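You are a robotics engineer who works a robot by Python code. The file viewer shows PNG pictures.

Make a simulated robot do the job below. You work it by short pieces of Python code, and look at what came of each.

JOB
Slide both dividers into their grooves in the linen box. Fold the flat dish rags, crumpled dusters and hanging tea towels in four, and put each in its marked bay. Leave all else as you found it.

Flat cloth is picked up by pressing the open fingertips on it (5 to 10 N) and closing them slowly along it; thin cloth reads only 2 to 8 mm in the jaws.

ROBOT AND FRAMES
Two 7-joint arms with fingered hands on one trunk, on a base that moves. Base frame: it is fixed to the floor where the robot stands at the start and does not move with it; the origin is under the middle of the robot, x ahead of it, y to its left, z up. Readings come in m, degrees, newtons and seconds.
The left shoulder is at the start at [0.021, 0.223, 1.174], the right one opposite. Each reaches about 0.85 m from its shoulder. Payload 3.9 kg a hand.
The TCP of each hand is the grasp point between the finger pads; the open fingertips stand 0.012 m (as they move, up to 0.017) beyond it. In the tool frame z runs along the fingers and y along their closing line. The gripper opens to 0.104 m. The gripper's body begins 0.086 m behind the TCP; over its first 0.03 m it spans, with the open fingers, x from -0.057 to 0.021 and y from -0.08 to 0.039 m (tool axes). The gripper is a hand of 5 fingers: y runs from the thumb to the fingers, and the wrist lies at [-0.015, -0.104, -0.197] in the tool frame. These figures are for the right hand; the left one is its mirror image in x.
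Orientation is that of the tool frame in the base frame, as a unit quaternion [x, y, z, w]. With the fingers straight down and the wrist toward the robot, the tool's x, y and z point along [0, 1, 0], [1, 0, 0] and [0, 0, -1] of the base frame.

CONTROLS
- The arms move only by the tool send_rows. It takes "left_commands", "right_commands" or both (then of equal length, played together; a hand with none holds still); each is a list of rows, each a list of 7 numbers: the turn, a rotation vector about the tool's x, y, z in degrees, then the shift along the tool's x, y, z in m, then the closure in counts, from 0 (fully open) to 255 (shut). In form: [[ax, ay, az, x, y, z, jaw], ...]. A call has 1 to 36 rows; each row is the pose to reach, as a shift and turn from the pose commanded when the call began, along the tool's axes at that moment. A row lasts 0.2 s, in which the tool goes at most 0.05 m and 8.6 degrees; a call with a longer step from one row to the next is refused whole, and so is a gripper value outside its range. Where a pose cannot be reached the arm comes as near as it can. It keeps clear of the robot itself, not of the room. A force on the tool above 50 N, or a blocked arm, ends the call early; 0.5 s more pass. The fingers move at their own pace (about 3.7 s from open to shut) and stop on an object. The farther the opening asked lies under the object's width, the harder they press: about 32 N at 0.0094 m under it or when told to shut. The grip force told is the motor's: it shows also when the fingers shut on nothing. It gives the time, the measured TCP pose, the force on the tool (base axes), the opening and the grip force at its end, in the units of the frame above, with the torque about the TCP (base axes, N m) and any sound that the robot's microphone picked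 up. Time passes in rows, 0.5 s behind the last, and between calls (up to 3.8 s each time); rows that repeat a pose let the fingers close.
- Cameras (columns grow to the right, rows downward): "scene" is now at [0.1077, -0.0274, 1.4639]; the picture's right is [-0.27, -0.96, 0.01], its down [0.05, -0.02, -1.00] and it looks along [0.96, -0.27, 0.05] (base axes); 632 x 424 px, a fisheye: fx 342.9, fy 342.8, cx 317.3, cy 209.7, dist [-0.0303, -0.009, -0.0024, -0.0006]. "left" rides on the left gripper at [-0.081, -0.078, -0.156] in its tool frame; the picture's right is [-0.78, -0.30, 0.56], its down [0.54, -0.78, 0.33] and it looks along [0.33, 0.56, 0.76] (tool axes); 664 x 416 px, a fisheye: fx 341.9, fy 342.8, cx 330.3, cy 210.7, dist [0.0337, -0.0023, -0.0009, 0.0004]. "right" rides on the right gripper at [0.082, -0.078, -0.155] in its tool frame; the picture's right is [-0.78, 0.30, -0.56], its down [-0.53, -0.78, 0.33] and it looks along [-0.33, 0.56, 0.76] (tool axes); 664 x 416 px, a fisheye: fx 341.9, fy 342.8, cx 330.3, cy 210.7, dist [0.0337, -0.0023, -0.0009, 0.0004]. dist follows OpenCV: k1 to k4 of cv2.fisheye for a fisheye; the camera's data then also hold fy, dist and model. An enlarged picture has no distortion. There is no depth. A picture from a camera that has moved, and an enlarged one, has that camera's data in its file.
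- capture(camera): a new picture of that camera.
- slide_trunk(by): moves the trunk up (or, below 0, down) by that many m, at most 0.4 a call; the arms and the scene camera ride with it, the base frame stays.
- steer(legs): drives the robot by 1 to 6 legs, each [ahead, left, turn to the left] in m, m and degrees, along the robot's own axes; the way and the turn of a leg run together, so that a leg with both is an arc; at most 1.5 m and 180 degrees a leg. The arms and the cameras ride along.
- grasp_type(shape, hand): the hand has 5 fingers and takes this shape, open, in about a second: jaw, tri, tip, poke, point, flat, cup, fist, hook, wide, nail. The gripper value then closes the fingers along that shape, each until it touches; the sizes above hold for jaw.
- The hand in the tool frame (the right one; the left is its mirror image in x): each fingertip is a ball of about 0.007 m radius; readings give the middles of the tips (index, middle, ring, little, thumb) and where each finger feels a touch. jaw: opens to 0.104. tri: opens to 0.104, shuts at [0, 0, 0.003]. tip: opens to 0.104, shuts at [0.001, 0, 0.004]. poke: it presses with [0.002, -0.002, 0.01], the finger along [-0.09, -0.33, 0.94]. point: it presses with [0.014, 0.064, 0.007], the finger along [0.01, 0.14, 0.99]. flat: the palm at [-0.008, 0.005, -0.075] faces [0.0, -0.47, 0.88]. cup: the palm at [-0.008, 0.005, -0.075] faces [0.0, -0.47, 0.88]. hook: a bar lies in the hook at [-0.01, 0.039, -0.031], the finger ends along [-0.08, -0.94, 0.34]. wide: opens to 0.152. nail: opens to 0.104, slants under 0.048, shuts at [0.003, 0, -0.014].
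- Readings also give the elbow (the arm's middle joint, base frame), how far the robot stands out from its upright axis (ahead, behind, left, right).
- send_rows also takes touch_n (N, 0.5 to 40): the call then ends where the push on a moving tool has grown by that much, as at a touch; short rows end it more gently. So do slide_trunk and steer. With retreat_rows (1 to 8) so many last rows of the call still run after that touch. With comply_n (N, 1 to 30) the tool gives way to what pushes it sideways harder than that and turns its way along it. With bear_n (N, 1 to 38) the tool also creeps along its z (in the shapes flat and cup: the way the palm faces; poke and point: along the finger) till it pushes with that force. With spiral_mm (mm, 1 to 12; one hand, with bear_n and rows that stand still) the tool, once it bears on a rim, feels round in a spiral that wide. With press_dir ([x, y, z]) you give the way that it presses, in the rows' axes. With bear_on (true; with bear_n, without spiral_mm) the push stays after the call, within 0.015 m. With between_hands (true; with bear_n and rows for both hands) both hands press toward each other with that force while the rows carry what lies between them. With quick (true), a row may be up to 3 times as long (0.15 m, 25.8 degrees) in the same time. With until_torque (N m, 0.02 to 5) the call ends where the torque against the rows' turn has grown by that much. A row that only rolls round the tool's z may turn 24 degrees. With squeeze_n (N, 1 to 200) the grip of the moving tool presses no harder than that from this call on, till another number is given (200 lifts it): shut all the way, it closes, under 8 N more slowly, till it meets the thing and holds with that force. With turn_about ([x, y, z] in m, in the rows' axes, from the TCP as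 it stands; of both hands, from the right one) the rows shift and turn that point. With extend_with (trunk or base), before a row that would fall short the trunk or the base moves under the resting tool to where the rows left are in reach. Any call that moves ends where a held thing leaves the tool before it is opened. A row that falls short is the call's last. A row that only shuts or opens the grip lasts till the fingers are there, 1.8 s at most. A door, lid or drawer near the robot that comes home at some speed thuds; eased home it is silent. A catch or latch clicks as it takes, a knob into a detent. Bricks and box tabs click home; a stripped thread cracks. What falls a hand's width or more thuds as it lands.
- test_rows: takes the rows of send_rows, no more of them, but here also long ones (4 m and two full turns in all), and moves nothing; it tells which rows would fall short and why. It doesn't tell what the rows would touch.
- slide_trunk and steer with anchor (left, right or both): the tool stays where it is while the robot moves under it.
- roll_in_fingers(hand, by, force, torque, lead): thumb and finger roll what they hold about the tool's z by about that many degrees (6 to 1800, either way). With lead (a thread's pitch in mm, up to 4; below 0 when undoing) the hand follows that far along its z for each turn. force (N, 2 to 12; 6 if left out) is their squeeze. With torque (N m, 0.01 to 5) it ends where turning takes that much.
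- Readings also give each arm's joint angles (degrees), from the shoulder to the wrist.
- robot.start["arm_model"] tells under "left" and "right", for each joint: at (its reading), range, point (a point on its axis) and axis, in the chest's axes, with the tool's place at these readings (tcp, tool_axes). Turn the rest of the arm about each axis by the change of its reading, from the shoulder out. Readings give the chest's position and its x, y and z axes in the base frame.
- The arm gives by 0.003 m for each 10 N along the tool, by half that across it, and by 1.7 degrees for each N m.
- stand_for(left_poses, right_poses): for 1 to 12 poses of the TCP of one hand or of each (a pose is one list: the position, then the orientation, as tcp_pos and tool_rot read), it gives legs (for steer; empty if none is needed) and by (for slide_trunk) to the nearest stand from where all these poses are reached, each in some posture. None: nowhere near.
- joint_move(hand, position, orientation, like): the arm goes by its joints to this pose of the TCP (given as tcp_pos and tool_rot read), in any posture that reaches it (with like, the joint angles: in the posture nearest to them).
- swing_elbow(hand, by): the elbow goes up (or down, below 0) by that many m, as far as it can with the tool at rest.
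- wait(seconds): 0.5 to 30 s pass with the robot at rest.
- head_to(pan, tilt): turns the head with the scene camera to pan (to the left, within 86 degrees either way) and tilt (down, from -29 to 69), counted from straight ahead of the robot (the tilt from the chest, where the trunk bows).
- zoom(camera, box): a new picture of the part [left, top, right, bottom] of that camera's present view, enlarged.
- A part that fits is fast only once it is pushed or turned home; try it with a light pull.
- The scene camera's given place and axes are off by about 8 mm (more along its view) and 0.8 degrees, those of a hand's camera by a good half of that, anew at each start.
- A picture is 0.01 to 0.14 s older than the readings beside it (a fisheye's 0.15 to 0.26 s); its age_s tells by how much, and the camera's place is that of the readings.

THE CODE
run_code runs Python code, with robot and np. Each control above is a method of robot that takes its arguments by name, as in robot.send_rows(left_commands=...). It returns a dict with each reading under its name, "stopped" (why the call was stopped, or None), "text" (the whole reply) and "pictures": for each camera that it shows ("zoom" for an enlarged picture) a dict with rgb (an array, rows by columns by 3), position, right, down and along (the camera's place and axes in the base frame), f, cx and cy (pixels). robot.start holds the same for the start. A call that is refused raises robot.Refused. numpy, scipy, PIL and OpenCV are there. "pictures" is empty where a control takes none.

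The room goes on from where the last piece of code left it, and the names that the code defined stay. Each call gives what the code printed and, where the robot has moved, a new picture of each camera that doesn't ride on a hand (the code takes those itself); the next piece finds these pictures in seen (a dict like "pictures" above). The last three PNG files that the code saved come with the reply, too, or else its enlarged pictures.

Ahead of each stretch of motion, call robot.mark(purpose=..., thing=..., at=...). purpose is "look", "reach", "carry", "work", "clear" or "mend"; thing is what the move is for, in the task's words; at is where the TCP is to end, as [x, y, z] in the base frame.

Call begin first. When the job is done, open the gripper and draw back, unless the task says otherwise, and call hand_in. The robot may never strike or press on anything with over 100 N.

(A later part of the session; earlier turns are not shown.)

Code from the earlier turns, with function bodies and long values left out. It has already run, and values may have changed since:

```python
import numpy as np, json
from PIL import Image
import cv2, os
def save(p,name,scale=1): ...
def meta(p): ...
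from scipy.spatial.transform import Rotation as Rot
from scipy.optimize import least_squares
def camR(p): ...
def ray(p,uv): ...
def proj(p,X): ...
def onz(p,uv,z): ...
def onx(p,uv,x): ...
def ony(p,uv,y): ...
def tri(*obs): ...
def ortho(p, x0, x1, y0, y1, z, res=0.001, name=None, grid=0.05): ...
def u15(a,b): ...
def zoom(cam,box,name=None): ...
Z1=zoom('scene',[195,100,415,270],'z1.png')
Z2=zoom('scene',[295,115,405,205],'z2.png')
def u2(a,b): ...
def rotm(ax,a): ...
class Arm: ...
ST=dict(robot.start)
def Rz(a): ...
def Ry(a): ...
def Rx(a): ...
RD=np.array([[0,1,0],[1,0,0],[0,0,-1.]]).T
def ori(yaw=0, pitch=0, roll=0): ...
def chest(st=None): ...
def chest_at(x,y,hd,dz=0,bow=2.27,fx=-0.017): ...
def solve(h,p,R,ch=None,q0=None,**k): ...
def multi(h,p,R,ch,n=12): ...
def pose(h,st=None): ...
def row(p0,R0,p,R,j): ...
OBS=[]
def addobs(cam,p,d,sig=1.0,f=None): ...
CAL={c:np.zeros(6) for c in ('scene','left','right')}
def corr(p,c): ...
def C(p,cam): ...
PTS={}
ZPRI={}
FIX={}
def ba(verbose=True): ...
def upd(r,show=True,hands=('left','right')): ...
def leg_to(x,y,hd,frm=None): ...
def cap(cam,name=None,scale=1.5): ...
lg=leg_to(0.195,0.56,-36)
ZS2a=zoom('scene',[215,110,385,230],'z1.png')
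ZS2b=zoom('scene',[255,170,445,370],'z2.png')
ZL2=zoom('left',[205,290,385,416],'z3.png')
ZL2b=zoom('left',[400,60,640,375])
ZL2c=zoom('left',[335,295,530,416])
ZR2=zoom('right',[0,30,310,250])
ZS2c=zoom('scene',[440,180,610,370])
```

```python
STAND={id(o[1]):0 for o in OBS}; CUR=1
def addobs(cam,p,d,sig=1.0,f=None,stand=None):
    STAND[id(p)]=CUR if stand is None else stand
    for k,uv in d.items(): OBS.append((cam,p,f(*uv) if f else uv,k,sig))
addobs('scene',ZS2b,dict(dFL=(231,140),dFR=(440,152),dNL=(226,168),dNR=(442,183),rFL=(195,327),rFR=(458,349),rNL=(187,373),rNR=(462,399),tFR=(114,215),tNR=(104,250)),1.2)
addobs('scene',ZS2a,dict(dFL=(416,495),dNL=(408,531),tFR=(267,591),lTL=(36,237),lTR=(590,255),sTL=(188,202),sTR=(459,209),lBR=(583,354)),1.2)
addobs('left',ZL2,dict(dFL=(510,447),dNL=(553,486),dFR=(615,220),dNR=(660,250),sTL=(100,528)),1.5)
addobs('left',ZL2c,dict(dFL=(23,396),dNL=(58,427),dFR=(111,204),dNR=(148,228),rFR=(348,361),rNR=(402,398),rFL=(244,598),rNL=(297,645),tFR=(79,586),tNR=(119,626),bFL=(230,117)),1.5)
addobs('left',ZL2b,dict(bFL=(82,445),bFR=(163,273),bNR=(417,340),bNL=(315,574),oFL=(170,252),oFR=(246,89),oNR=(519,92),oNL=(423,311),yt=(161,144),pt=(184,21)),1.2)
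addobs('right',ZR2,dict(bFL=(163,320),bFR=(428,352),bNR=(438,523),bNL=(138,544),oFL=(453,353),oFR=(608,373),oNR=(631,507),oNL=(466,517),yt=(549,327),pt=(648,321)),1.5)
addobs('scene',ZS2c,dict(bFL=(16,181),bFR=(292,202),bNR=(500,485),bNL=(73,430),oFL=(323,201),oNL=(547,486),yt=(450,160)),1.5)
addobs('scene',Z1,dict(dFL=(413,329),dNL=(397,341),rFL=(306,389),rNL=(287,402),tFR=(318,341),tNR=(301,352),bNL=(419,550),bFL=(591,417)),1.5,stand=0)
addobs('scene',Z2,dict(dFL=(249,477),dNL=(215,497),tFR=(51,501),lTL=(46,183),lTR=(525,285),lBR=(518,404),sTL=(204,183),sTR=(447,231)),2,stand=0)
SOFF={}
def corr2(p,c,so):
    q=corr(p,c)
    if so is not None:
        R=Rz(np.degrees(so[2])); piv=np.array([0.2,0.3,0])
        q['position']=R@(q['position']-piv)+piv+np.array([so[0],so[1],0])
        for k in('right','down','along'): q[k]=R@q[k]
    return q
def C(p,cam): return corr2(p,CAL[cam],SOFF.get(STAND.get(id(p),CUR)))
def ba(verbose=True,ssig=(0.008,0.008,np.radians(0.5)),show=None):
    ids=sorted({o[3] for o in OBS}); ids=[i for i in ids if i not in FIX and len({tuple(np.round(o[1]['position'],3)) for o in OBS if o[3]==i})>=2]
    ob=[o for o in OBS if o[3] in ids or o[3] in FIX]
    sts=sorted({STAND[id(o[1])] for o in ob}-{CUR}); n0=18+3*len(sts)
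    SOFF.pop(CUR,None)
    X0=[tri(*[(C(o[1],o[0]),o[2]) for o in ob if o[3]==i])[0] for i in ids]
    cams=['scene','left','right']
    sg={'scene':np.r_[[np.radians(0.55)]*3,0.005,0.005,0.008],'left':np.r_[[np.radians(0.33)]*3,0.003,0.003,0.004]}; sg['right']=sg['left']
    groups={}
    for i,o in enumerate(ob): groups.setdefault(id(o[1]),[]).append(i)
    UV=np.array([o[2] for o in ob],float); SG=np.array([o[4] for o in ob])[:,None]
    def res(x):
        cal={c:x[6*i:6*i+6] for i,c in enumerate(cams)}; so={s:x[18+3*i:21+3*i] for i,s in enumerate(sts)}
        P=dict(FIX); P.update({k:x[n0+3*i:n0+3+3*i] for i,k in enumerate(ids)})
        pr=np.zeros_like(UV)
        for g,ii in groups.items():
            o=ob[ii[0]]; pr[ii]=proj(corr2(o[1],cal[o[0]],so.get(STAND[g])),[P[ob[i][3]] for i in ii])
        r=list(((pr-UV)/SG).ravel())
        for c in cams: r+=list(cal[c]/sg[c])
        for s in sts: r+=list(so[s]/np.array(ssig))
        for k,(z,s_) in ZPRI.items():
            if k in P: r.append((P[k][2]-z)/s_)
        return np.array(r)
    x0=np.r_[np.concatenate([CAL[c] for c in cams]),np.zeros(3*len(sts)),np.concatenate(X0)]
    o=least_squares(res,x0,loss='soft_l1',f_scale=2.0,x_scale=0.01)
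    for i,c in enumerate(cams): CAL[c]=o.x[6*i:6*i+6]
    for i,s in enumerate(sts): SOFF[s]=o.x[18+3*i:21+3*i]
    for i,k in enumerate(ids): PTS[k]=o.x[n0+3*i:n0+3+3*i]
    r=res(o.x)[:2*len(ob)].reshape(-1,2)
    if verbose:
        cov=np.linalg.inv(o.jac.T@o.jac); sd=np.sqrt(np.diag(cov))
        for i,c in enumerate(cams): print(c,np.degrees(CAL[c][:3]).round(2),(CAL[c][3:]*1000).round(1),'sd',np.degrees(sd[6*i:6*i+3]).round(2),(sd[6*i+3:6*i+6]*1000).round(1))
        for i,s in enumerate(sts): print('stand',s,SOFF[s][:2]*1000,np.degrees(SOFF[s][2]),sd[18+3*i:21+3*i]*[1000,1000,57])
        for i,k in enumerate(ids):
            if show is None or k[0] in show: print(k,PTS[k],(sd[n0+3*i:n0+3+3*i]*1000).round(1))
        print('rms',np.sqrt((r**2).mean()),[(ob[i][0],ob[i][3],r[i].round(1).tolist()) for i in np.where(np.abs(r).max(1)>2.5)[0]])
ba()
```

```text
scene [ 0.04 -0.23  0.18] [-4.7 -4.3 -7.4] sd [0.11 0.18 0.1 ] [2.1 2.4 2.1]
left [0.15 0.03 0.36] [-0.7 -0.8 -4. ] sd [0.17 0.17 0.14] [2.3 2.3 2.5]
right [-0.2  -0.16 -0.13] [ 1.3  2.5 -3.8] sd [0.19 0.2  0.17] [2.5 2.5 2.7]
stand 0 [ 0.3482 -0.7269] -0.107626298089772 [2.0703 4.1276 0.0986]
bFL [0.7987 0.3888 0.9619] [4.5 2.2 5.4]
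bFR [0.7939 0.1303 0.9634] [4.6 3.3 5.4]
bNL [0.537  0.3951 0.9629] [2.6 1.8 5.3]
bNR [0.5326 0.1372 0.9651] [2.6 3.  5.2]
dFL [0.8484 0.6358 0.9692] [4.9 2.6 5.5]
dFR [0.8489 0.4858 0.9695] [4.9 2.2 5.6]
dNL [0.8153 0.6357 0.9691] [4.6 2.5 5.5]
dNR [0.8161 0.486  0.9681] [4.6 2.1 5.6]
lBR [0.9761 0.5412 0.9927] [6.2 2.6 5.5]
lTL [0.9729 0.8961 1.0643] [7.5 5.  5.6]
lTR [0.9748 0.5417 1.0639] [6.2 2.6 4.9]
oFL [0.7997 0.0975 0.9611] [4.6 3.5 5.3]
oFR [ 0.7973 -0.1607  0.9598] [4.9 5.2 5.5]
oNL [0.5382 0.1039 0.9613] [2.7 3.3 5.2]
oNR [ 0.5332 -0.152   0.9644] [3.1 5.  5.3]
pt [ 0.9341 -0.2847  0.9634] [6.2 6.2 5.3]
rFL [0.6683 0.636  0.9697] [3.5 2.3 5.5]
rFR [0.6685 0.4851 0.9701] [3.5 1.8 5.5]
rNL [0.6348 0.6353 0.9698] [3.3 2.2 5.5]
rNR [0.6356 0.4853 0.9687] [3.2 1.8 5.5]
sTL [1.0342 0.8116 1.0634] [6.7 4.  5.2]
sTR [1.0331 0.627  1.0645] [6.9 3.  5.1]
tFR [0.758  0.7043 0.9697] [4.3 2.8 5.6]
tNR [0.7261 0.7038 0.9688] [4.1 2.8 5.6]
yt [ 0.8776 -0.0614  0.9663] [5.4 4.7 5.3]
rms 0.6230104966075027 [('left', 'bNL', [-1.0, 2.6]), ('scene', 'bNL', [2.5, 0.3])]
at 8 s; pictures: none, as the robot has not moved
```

```python
from scipy.interpolate import CubicSpline, PchipInterpolator
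JAW={'left':0.,'right':0.}
def cnt(w): return float(np.clip(255*(1-w/0.1037),0,255))
def dense(h,wps,start=None,smooth=True):
    p0,R0=start or pose(h)
    P=[p0];Rs=[R0];J=[JAW[h]]
    for w in wps:
        P.append(np.array(w[0],float)); Rs.append(w[1] if len(w)>1 and w[1] is not None else Rs[-1]); J.append(w[2] if len(w)>2 and w[2] is not None else J[-1])
    return np.array(P),Rs,np.array(J)
def plan(W,v=0.04,om=7.0,n=None,ease=True,jrate=14):
    # W: {hand: waypoints (equal count)}; returns {hand: [(p,R,j)]}
    D={h:dense(h,w) for h,w in W.items()}
    m=len(next(iter(W.values())))
    seg=np.zeros(m)
    for h,(P,Rs,J) in D.items():
        for i in range(m):
            a=np.degrees(Rot.from_matrix(Rs[i].T@Rs[i+1]).magnitude())
            seg[i]=max(seg[i],np.linalg.norm(P[i+1]-P[i])/v,a/om,abs(J[i+1]-J[i])/jrate,1e-3)
    s=np.r_[0,np.cumsum(seg)]
    N=n or int(np.ceil(s[-1]*1.03+(1.5 if ease else 0)))
    while True:
        if ease and N>=4:
            w=np.ones(N); w[0]=w[-1]=0.45
            if N>=8: w[1]=w[-2]=0.85
        else: w=np.ones(N)
        t=np.cumsum(w)/w.sum()*s[-1]
        out={};ok=True
        for h,(P,Rs,J) in D.items():
            pp=PchipInterpolator(s,P)(t) if m>1 else P[0]+np.outer(t/s[-1],P[1]-P[0])
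            ref=Rs[len(Rs)//2]
            rv=np.array([Rot.from_matrix(R@ref.T).as_rotvec() for R in Rs])
            rr=PchipInterpolator(s,rv)(t)
            RR=[Rot.from_rotvec(x).as_matrix()@ref for x in rr]
            jj=np.interp(t,s,J)
            out[h]=list(zip(pp,RR,jj))
            pa=np.vstack([P[0],pp]); Ra=[Rs[0]]+RR
            if np.linalg.norm(np.diff(pa,axis=0),axis=1).max()>0.0485 or max(np.degrees(Rot.from_matrix(Ra[i].T@Ra[i+1]).magnitude()) for i in range(N))>8.3: ok=False
        if ok: return out
        N+=1
def torows(h,L):
    p0,R0=pose(h); return [[float(x) for x in row(p0,R0,p,R,j)] for p,R,j in L]
def check(T):
    kw={h+'_commands':torows(h,L)[:36] for h,L in T.items()}
    t=robot.test_rows(**kw)['text']; return t
def run(T,show=True,test=True,**kw):
    N=len(next(iter(T.values()))); r=None
    nch=int(np.ceil(N/36)); per=int(np.ceil(N/nch))
    for i in range(0,N,per):
        cm={h+'_commands':torows(h,L[i:i+per]) for h,L in T.items()}
        if test:
            t=robot.test_rows(**cm)['text']
            if not t.startswith('every row'): raise RuntimeError(t)
        r=robot.send_rows(**cm,**kw)
        for h,L in T.items(): JAW[h]=L[i:i+per][-1][2]
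        upd(r,show and (i+per>=N or r['stopped'] is not None),hands=list(T))
        if r['stopped']: break
    return r
def go(left=None,right=None,v=0.04,om=7.0,n=None,ease=True,hold=0,jrate=14,**kw):
    W={h:w for h,w in(('left',left),('right',right)) if w is not None}
    T=plan(W,v,om,n,ease,jrate)
    for h in T: T[h]+= [T[h][-1]]*hold
    return run(T,**kw)
robot.mark(purpose="reach", thing="long divider", at=[0.977,0.712,1.046])
r=go(left=[([0.86,0.60,1.27],ori(-12),cnt(0.065)),([0.968,0.712,1.125],ori(0),cnt(0.04))])
L3=cap('left','l.png'); S3=cap('scene','s.png',2)
```

```text
t 12.4 stopped: None base [0.2022, 0.5537, -36.8] chest [0.1862, 0.5648, 1.1746]
  left [0.9686 0.7132 1.1258] ypr [-0.3  0.1 -0.1] F [0.2, -0.1, 0.1] M [0.02, 0.03, 0.0] w 0.0397 g 0.2 q [135.0, 68.5, -122.6, 72.1, 79.0, -72.1, 38.5] el [0.616, 0.892, 1.258]
  | left joints allow a turn about the tool's z of: [70.0, -90.0]
at 12 s; pictures: scene, l.png, s.png
```

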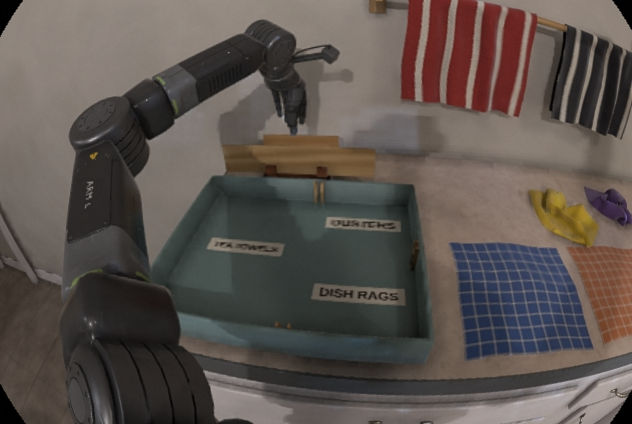

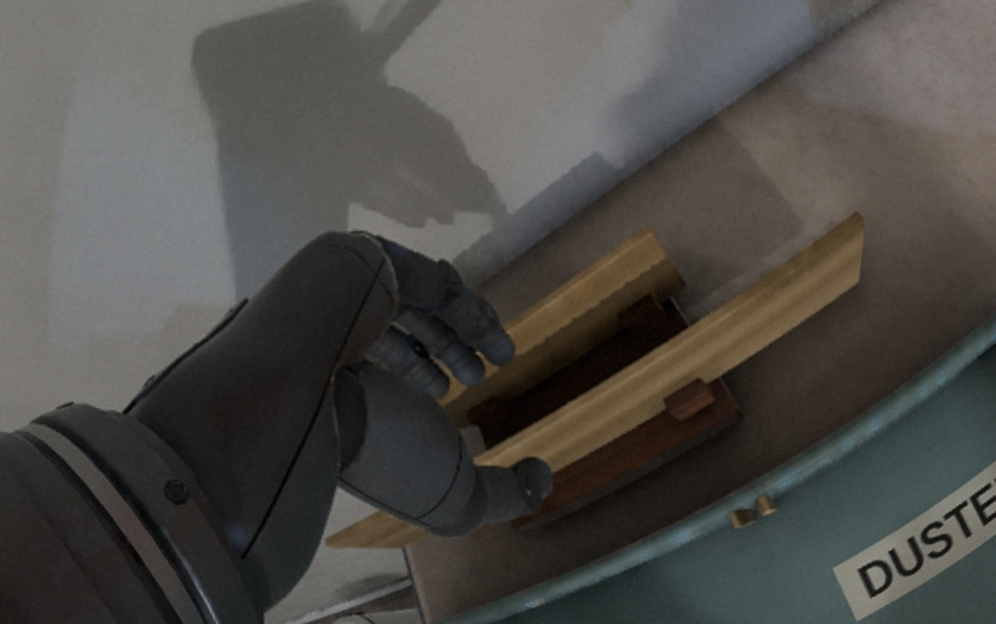

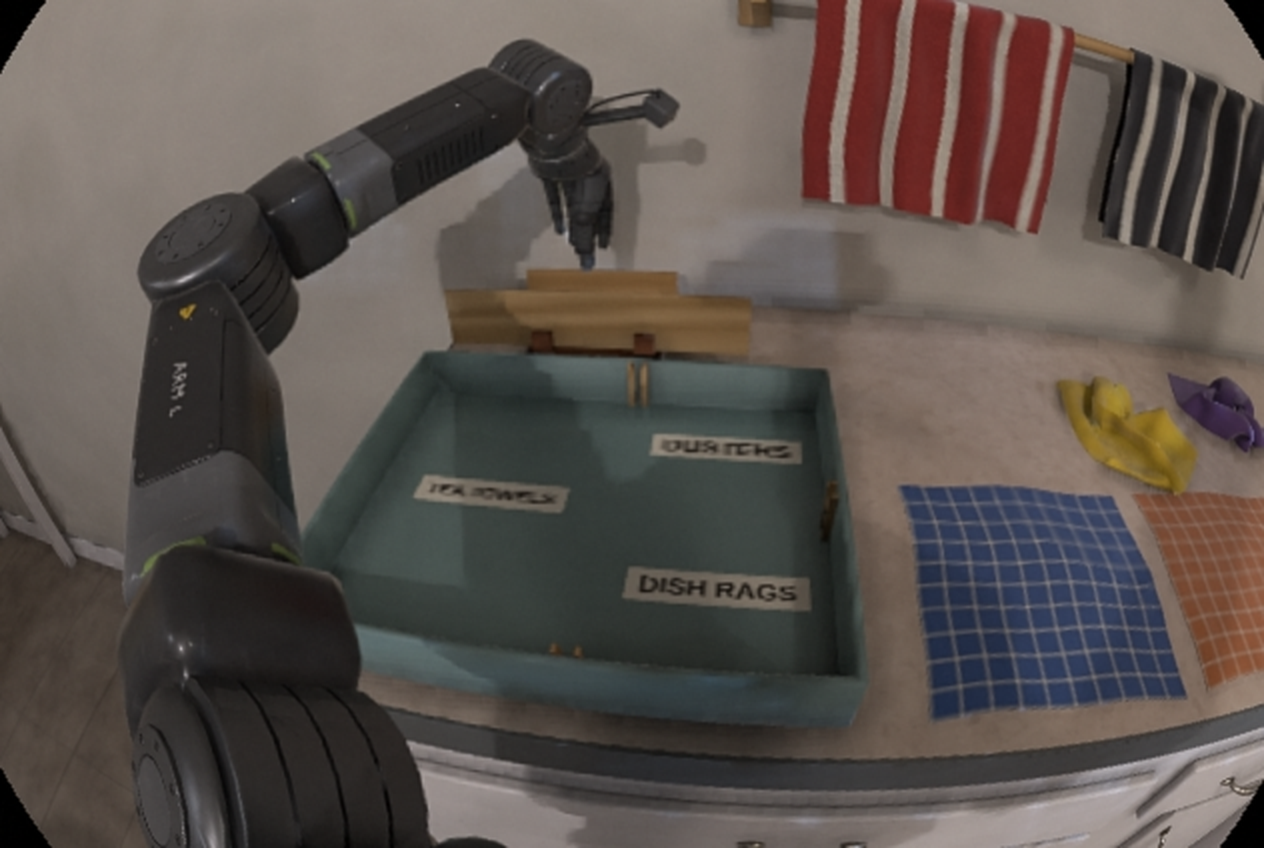

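```python
ZL3a=zoom('left',[410,120,600,310],'z1.png'); ZL3b=zoom('left',[460,300,664,416],'z2.png'); ZL3c=zoom('left',[205,200,390,390],'z3.png')
ZS3=zoom('scene',[255,70,345,160])
print(ST['left_fingertips'])
```

```text
[[-0.0061, 0.0265, 0.0036], [0.0114, 0.0267, 0.0043], [0.0268, 0.0274, 0.0008], [0.0424, 0.0293, -0.0116], [0.0003, -0.0285, 0.0029]]
at 12 s; pictures: z1.png, z2.png, z3.png
```

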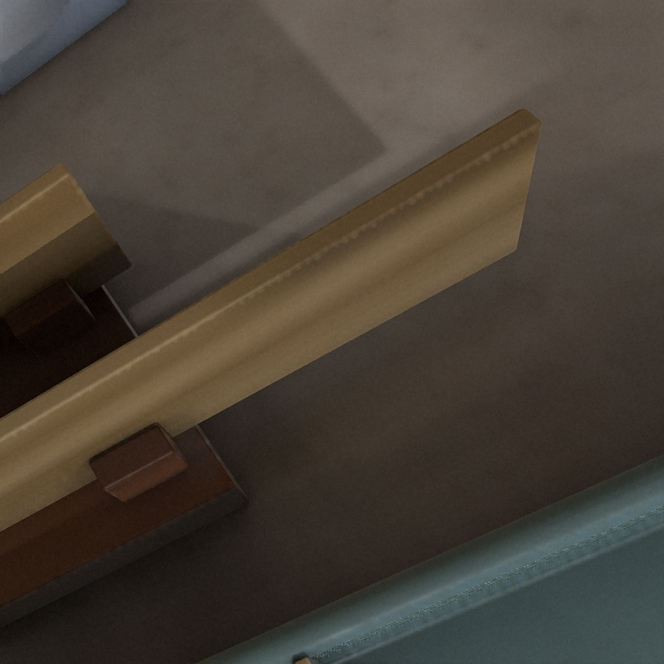

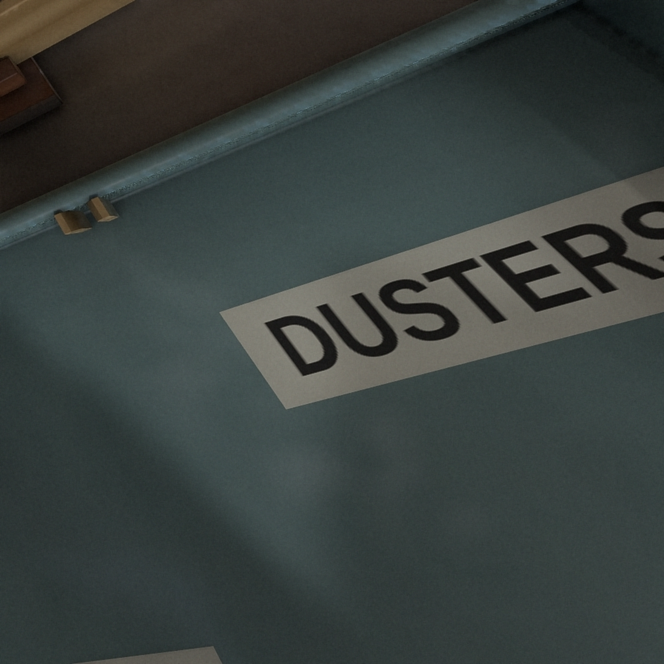

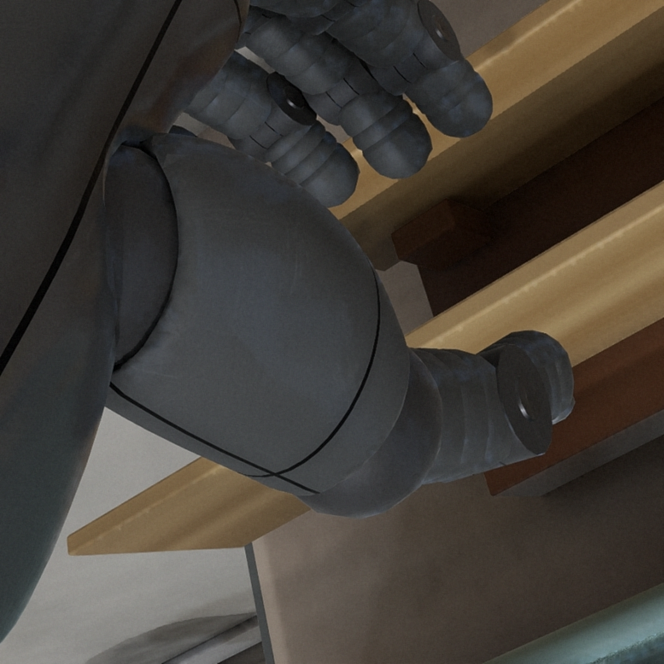

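```python
addobs('left',ZL3a,dict(lTR=(541,123),lBR=(517,250),sTR=(70,173)),2)
addobs('left',ZL3b,dict(dFL=(220,313),dNL=(287,408),tFR=(214,647)),2)
addobs('left',ZL3c,dict(lTL=(69,554)),2)
p,R=pose('left'); ft=np.array(ST['left_fingertips'])@R.T+p
print(proj(C(ZL3c,'left'),ft),proj(C(ZS3,'scene'),ft))
for i,uv in enumerate([(461,104),(398,146),(326,175)]):
    FIX['f3_%d'%i]=ft[i]; addobs('left',ZL3c,{'f3_%d'%i:uv},4)
ba(show='dlrst')
def mark(p,cam,X,name,col=(0,255,0),im=None):
    im=np.ascontiguousarray(p['rgb'] if im is None else im).astype(np.uint8).copy()
    for uv in proj(C(p,cam),X): cv2.drawMarker(im,(int(round(uv[0])),int(round(uv[1]))),col,cv2.MARKER_CROSS,9,1)
    if name: Image.fromarray(im).save(name)
    return im
mark(ZS3,'scene',ft,'z1.png')
ZS3a=zoom('scene',[295,170,345,220]); ZS3b=zoom('scene',[258,300,308,350]); ZS3c=zoom('scene',[390,230,440,280]); ZL3d=zoom('left',[475,315,535,375])
Image.fromarray(np.hstack([ZS3a['rgb'],ZS3b['rgb']])).save('z2.png'); Image.fromarray(np.hstack([ZS3c['rgb'],ZL3d['rgb'][:632]])).save('z3.png')
```

```text
[[449.6913  97.9084]
 [385.0426 142.6104]
 [317.8629 173.1299]
 [219.9517 189.1135]
 [515.0919 376.8402]] [[331.6867 367.752 ]
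 [281.7975 368.2965]
 [237.4987 356.6601]
 [190.8928 318.4865]
 [280.8523 430.8013]]
scene [ 0.05 -0.41  0.14] [-4.2 -6.1 -8.6] sd [0.1  0.12 0.06] [1.5 1.8 1.3]
left [ 0.1  -0.11  0.3 ] [-2.2 -1.8 -5.2] sd [0.08 0.1  0.1 ] [0.6 0.5 1.9]
right [-0.06 -0.18 -0.15] [ 2.   1.6 -4.8] sd [0.16 0.18 0.15] [2.3 2.2 2.3]
stand 0 [ 1.1593 -2.4402] -0.15883886283474621 [1.0802 2.1291 0.0897]
dFL [0.8505 0.6375 0.97  ] [1.  0.9 2.3]
dFR [0.8512 0.4871 0.9702] [1.8 0.9 2.9]
dNL [0.817  0.6372 0.9701] [1.  0.8 2.3]
dNR [0.8184 0.4872 0.9687] [1.7 0.9 2.9]
lBR [0.9782 0.5434 0.9936] [1.5 0.9 2.5]
lTL [0.9771 0.901  1.0652] [1.2 1.7 2.2]
lTR [0.9785 0.5436 1.0645] [1.5 0.9 2.4]
rFL [0.6696 0.6373 0.9705] [1.2 1.  2.7]
rFR [0.6702 0.4859 0.9708] [1.4 0.9 2.9]
rNL [0.6361 0.6365 0.9706] [1.1 1.  2.7]
rNR [0.6372 0.4861 0.9694] [1.3 0.9 2.9]
sTL [1.0366 0.8146 1.0647] [2.3 1.7 2.5]
sTR [1.0381 0.6299 1.0647] [2.  1.  2.6]
tFR [0.7597 0.7062 0.9704] [0.8 0.8 2.2]
tNR [0.7276 0.7055 0.9696] [1.4 1.2 2.7]
rms 0.6183327344706092 [('left', 'bNL', [-0.9, 2.6]), ('scene', 'bNL', [2.6, 0.2])]
at 12 s; pictures: z1.png, z2.png, z3.png
```

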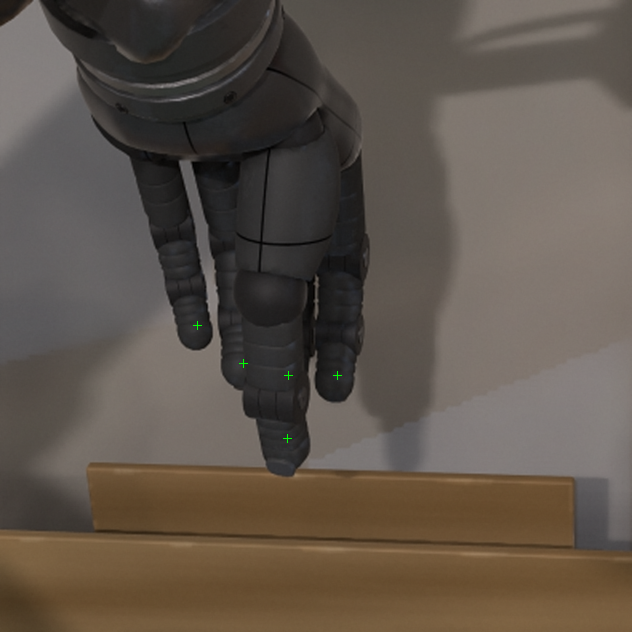

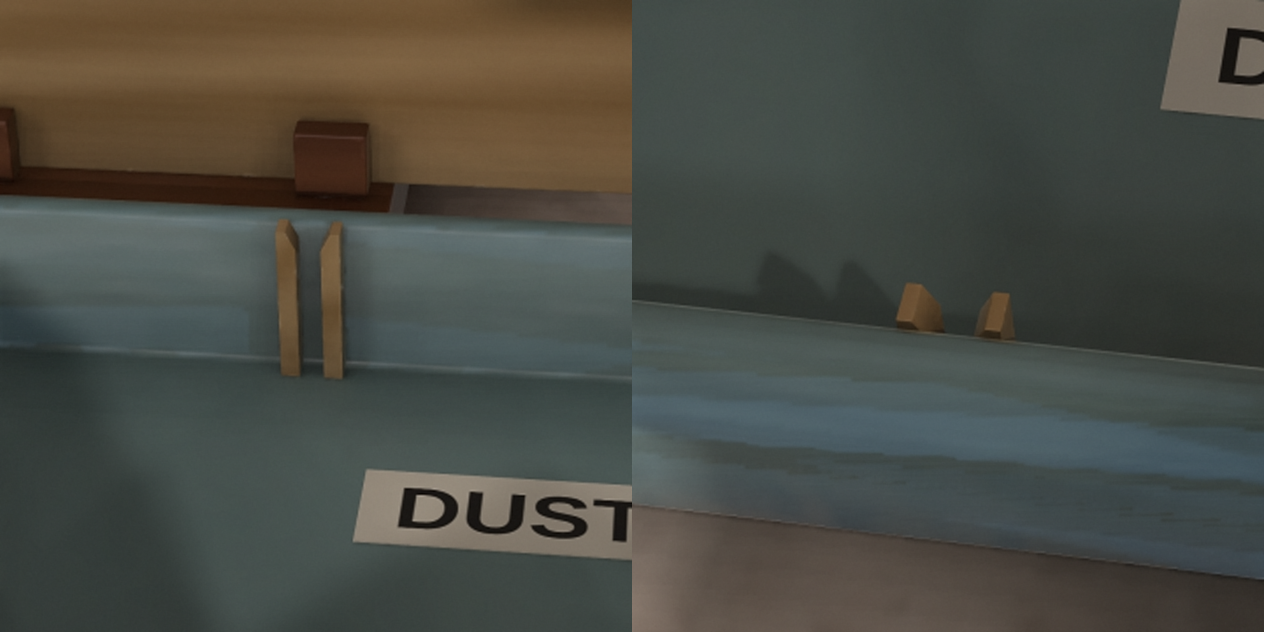

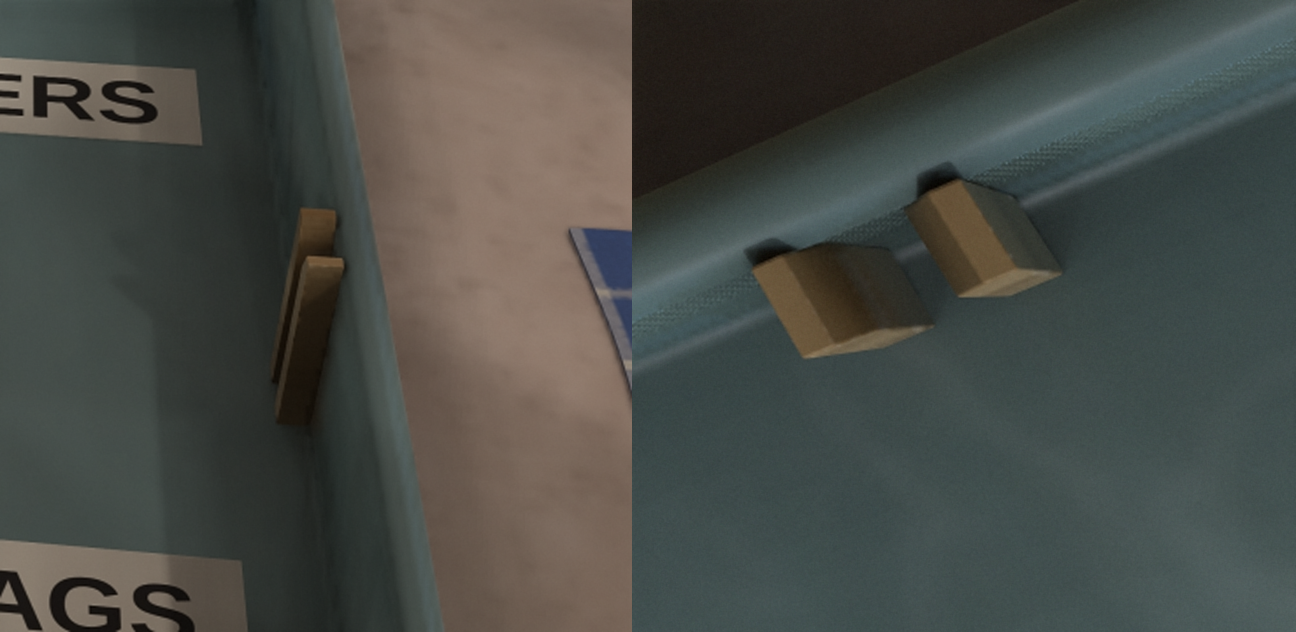

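```python
a=tri((C(ZL3d,'left'),(171,358)),(C(ZS3a,'scene'),(278,227))); b=tri((C(ZL3d,'left'),(381,268)),(C(ZS3a,'scene'),(342,232))); print(a,b)
ZT=(a[0][2]+b[0][2])/2
print('far rib backs',[onz(C(ZL3d,'left'),uv,ZT) for uv in [(122,268),(327,179)]])
print('far rib feet',[onz(C(ZS3a,'scene'),uv,0.9695) for uv in [(282,375),(300,376),(325,377),(342,378)]])
print('near ribs',[onz(C(ZS3b,'scene'),uv,ZT) for uv in [(273,284),(264,320),(287,285),(359,293),(379,294),(368,336)]])
print('right ribs',[onz(C(ZS3c,'scene'),uv,ZT) for uv in [(302,210),(335,211),(307,258),(343,259),(305,267),(343,268)]],[onz(C(ZS3c,'scene'),uv,0.9695) for uv in [(277,424),(308,425)]])
print('thick',onz(C(ZL3a,'left'),(524,108),1.0647),onz(C(ZL3a,'left'),(541,123),1.0647),onz(C(ZL3c,'left'),(68,539),1.0647),onz(C(ZL3c,'left'),(69,554),1.0647))
print('short',onz(C(ZL3a,'left'),(62,164),1.0647),onz(C(ZL3a,'left'),(70,173),1.0647))
print('floor corners',onz(C(ZS2b,'scene'),(461,112),0.9695),onz(C(ZS2a,'scene'),(22,422),0.9695),'outer NR bottom',onz(C(ZS2b,'scene'),(537,598),0.961), 'rim inner NR',onz(C(ZS2b,'scene'),(540,510),1.022),onz(C(ZL2c,'left'),(590,500),1.022))
```

```text
(array([0.8966, 0.6689, 1.026 ]), [0.0005, 0.0005]) (array([0.897 , 0.6497, 1.025 ]), [0.0006, 0.0006])
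far rib backs [array([0.9043, 0.6692, 1.0255]), array([0.9045, 0.6501, 1.0255])]
far rib feet [array([0.8987, 0.6696, 0.9695]), array([0.8987, 0.6639, 0.9695]), array([0.8989, 0.6559, 0.9695]), array([0.8989, 0.6505, 0.9695])]
near ribs [array([0.5495, 0.6681, 1.0255]), array([0.542 , 0.6679, 1.0255]), array([0.5496, 0.6655, 1.0255]), array([0.5496, 0.6519, 1.0255]), array([0.5498, 0.6482, 1.0255]), array([0.541 , 0.6483, 1.0255])]
right ribs [array([0.7313, 0.4749, 1.0255]), array([0.7318, 0.4673, 1.0255]), array([0.7148, 0.4752, 1.0255]), array([0.7154, 0.4671, 1.0255]), array([0.7118, 0.4759, 1.0255]), array([0.7123, 0.4674, 1.0255])] [array([0.7157, 0.4745, 0.9695]), array([0.7162, 0.4671, 0.9695])]
thick [0.9835 0.5435 1.0647] [0.9784 0.5436 1.0647] [0.9817 0.9022 1.0647] [0.9775 0.9024 1.0647]
short [1.0425 0.6303 1.0647] [1.0382 0.6299 1.0647]
floor corners [0.902  0.4683 0.9695] [0.9023 0.9014 0.9695] outer NR bottom [0.5364 0.4582 0.961 ] rim inner NR [0.5424 0.4664 1.022 ] [0.5451 0.4658 1.022 ]
at 12 s; pictures: none, as the robot has not moved
```

```python
robot.mark(purpose="reach", thing="long divider", at=[0.9803,0.7227,1.043])
r=go(left=[([0.9803,0.7227,1.085],ori(0.2),cnt(0.036)),([0.9803,0.7227,1.043],ori(0.2),cnt(0.028))],v=0.025)
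p,R=pose('left')
def grip(hands,j=255,n=2,**kw):
    cm={h+'_commands':[[0,0,0,0,0,0,j]]*n for h in hands}
    r=robot.send_rows(**cm,**kw)
    for h in hands: JAW[h]=j
    return upd(r,hands=hands)
r=grip(['left'],255,2)
print(ST['left_fingertips'])
L4=cap('left','l.png')
```

```text
t 14.1 stopped: None base [0.2022, 0.5537, -36.8] chest [0.1863, 0.5649, 1.1746]
  left [0.9802 0.7221 1.0426] ypr [ 0.2  0.1 -0.1] F [0.2, 0.0, 0.1] M [0.01, 0.03, -0.01] w 0.0262 g 0.1 q [125.4, 71.8, -123.0, 74.0, 75.9, -62.4, 42.3] el [0.619, 0.9, 1.229]
  | left joints allow a turn about the tool's z of: [70.0, -90.0]
t 15.7 stopped: None base [0.2022, 0.5537, -36.8] chest [0.1868, 0.5651, 1.1746]
  left [0.9805 0.7226 1.0425] ypr [ 0.2  0.2 -0.1] F [2.4, 0.3, -0.2] M [0.0, -0.05, -0.04] w 0.0056 g 31.7 q [125.5, 72.0, -123.0, 74.1, 75.7, -62.4, 42.3] el [0.619, 0.9, 1.229]
  | left_mean force: [1.32, 0.03, 0.15]
  | left_touch: [[-0.0064, 0.0074, 0.0058], [0.0068, 0.0084, 0.0049], [0.0262, 0.0002, 0.0004], -, [-0.0021, -0.0057, 0.0021]]
  | right_mean force: [0.04, -0.15, -0.06]
  | left joints allow a turn about the tool's z of: [70.0, -90.0]
[[-0.0067, 0.0115, 0.0046], [0.0105, 0.0109, 0.0039], [0.0275, 0.0047, 0.0], [0.0431, 0.0053, -0.0123], [-0.0017, -0.0103, 0.0023]]
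at 16 s; pictures: scene, l.png
```

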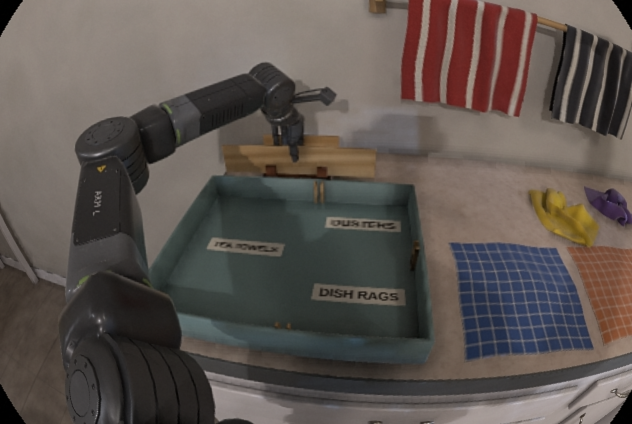

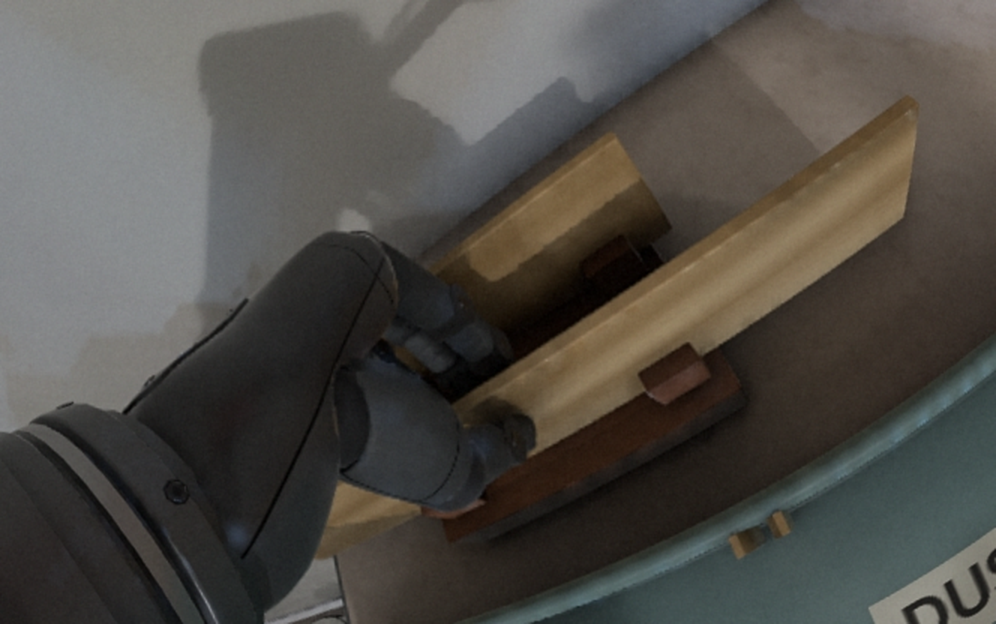

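```python
ZL4a=zoom('left',[470,50,630,210]); ZL4b=zoom('left',[200,240,370,400]); ZS4=zoom('scene',[215,110,385,230])
im1=mark(ZL4a,'left',[PTS['lTR'],PTS['lBR']],None); im2=mark(ZL4b,'left',[PTS['lTL']],None)
Image.fromarray(np.hstack([im1,im2])).save('z1.png'); mark(ZS4,'scene',[PTS['lTR'],PTS['lBR'],PTS['lTL']],'z2.png');
```

```text
at 16 s; pictures: z1.png, z2.png
```

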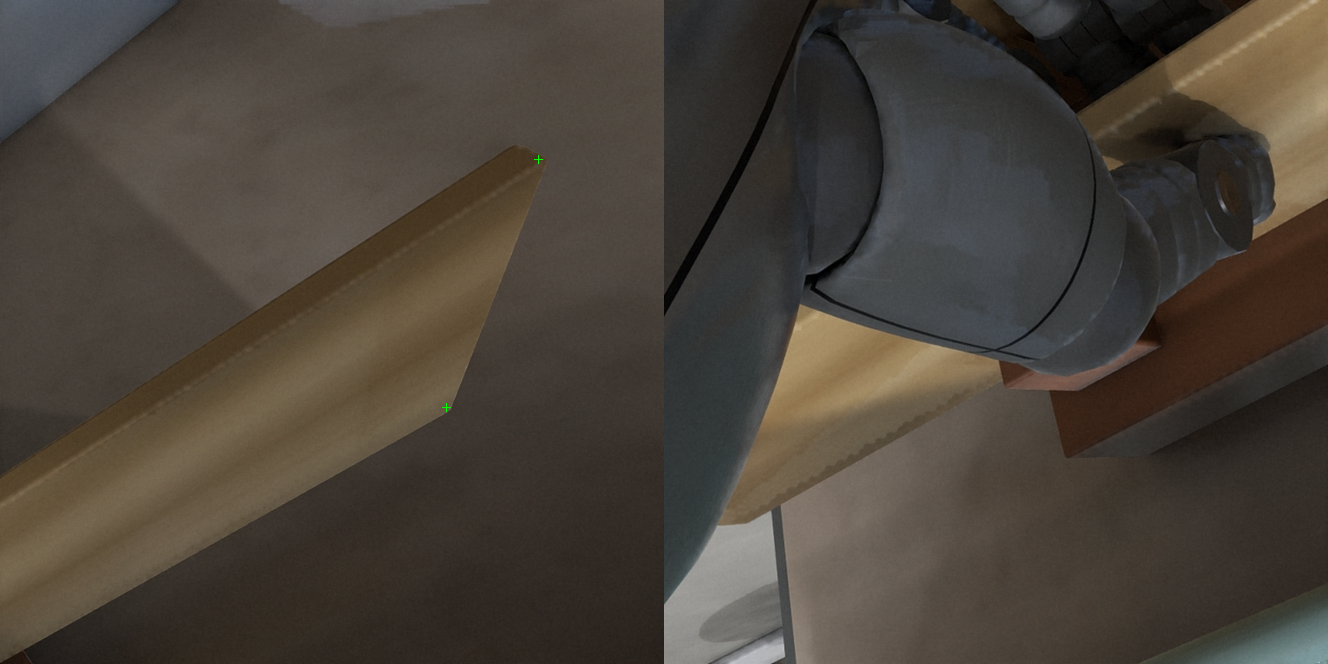

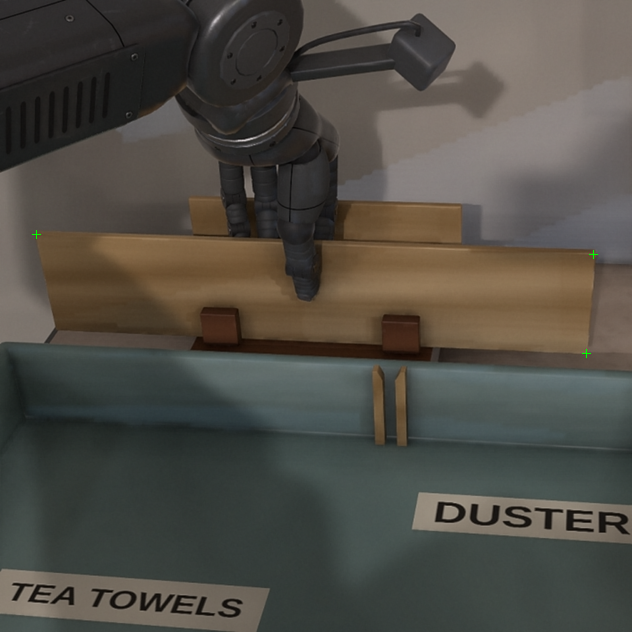

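```python
robot.mark(purpose="carry", thing="long divider", at=[0.7225,0.659,1.019])
pg,Rg=pose('left')
r=go(left=[(pg+[0,0,0.04],Rg),(pg+[-0.015,-0.002,0.072],Rg),([0.84,0.688,1.118],ori(-48)),([0.7225,0.659,1.087],ori(-89.8))],v=0.03,om=6.5)
print(ST['left_fingertips'])
L5=cap('left','l.png'); S5=cap('scene','s.png',2)
```

```text
t 20.7 stopped: None base [0.2022, 0.5537, -36.8] chest [0.1857, 0.5651, 1.1746]
  left [0.7229 0.6571 1.0889] ypr [-89.5  -0.3  -0.3] F [0.2, -0.4, -0.9] M [0.03, 0.03, -0.03] w 0.0041 g 31.8 q [130.7, 91.9, -106.1, 107.5, 116.7, -81.3, -33.2] el [0.557, 0.974, 1.175]
  | left_touch: [[-0.0064, 0.0076, 0.0034], [0.0066, 0.0061, 0.0018], [0.0266, 0.0, 0.0002], [0.0431, 0.0015, -0.0113], [-0.0021, -0.0055, 0.0027]]
  | left joints allow a turn about the tool's z of: [140.0, -190.0]
[[-0.0052, 0.0102, 0.0035], [0.0113, 0.0058, 0.0014], [0.0275, 0.0047, 0.0], [0.0431, 0.0053, -0.0123], [-0.0014, -0.0104, 0.0016]]
at 21 s; pictures: scene, l.png, s.png
```

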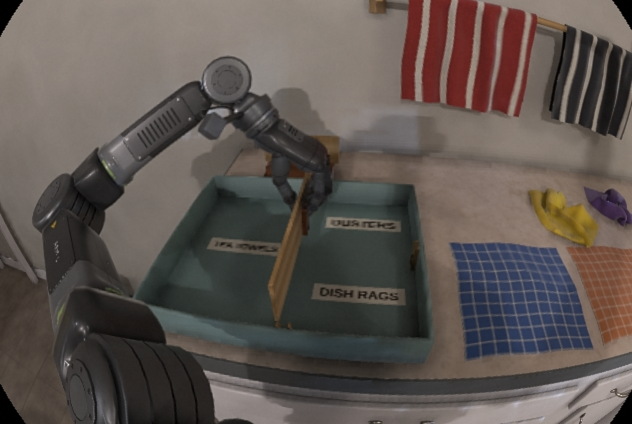

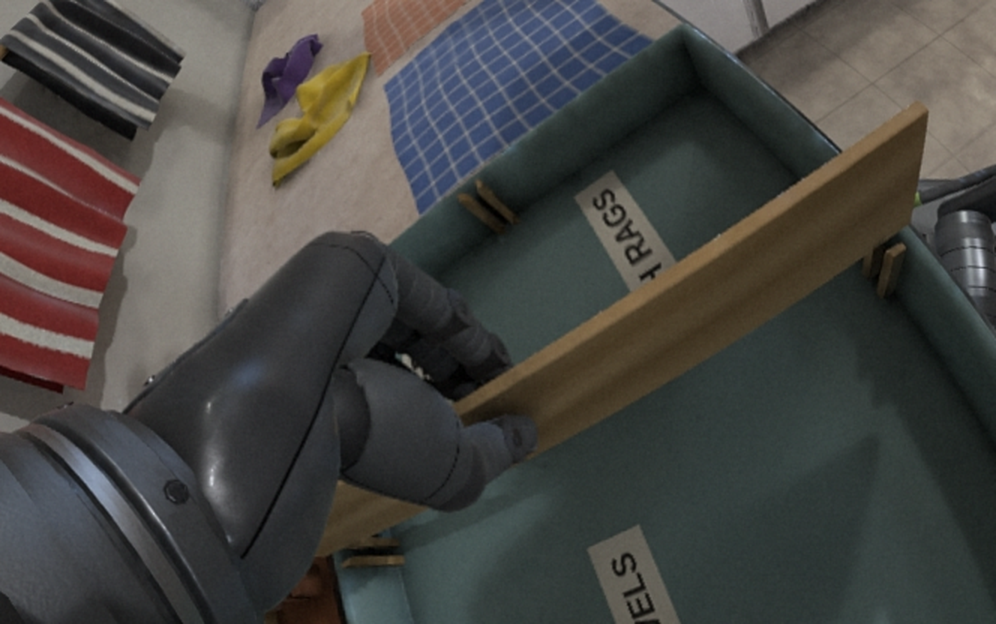

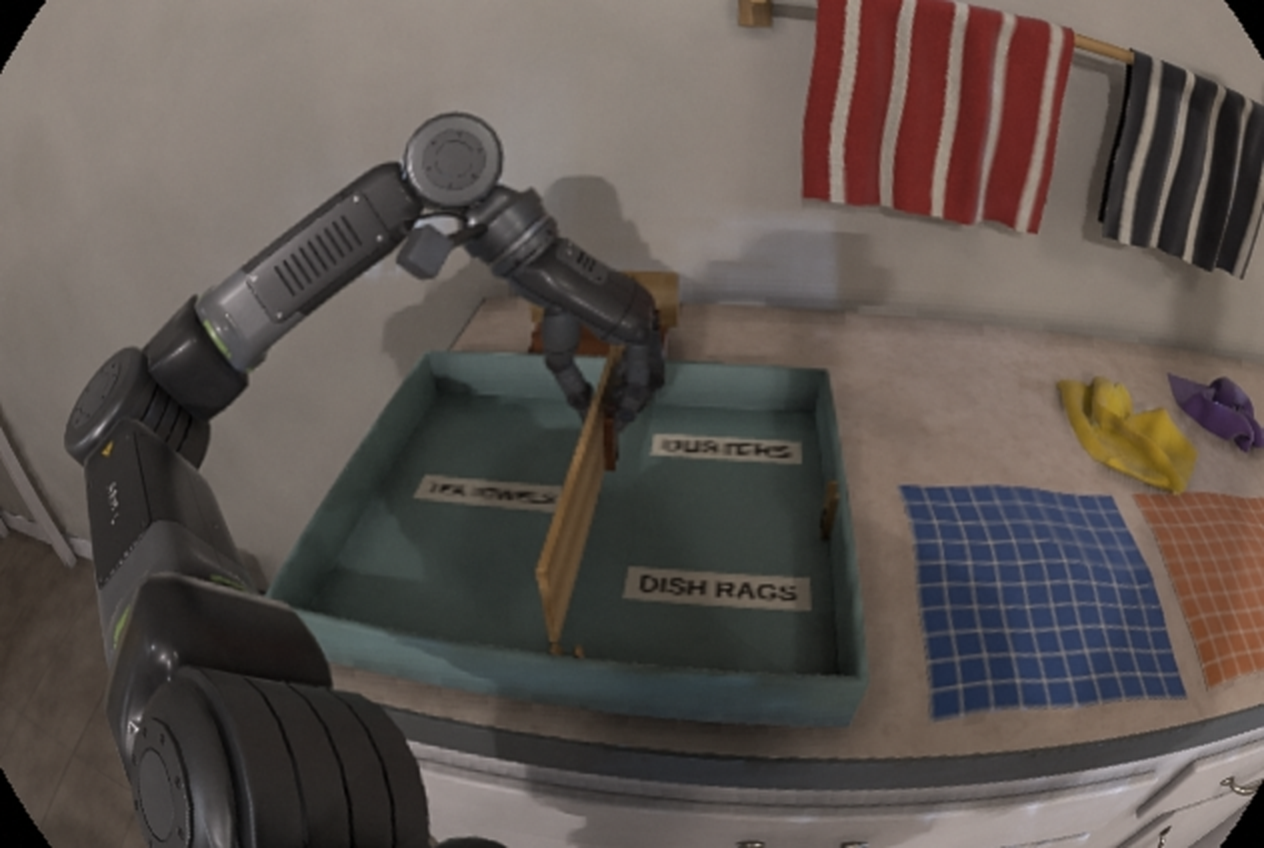

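```python
ZL5a=zoom('left',[535,55,664,215]); ZL5b=zoom('left',[195,300,305,410]); ZS5a=zoom('scene',[248,272,318,342]); ZS5b=zoom('scene',[272,165,345,245])
Image.fromarray(np.hstack([ZL5a['rgb'],ZL5b['rgb']])).save('z1.png'); Image.fromarray(np.hstack([ZS5a['rgb'],ZS5b['rgb']])).save('z2.png')
ZL5c=zoom('left',[295,95,450,210],'z3.png')
```

```text
at 21 s; pictures: z1.png, z2.png, z3.png
```

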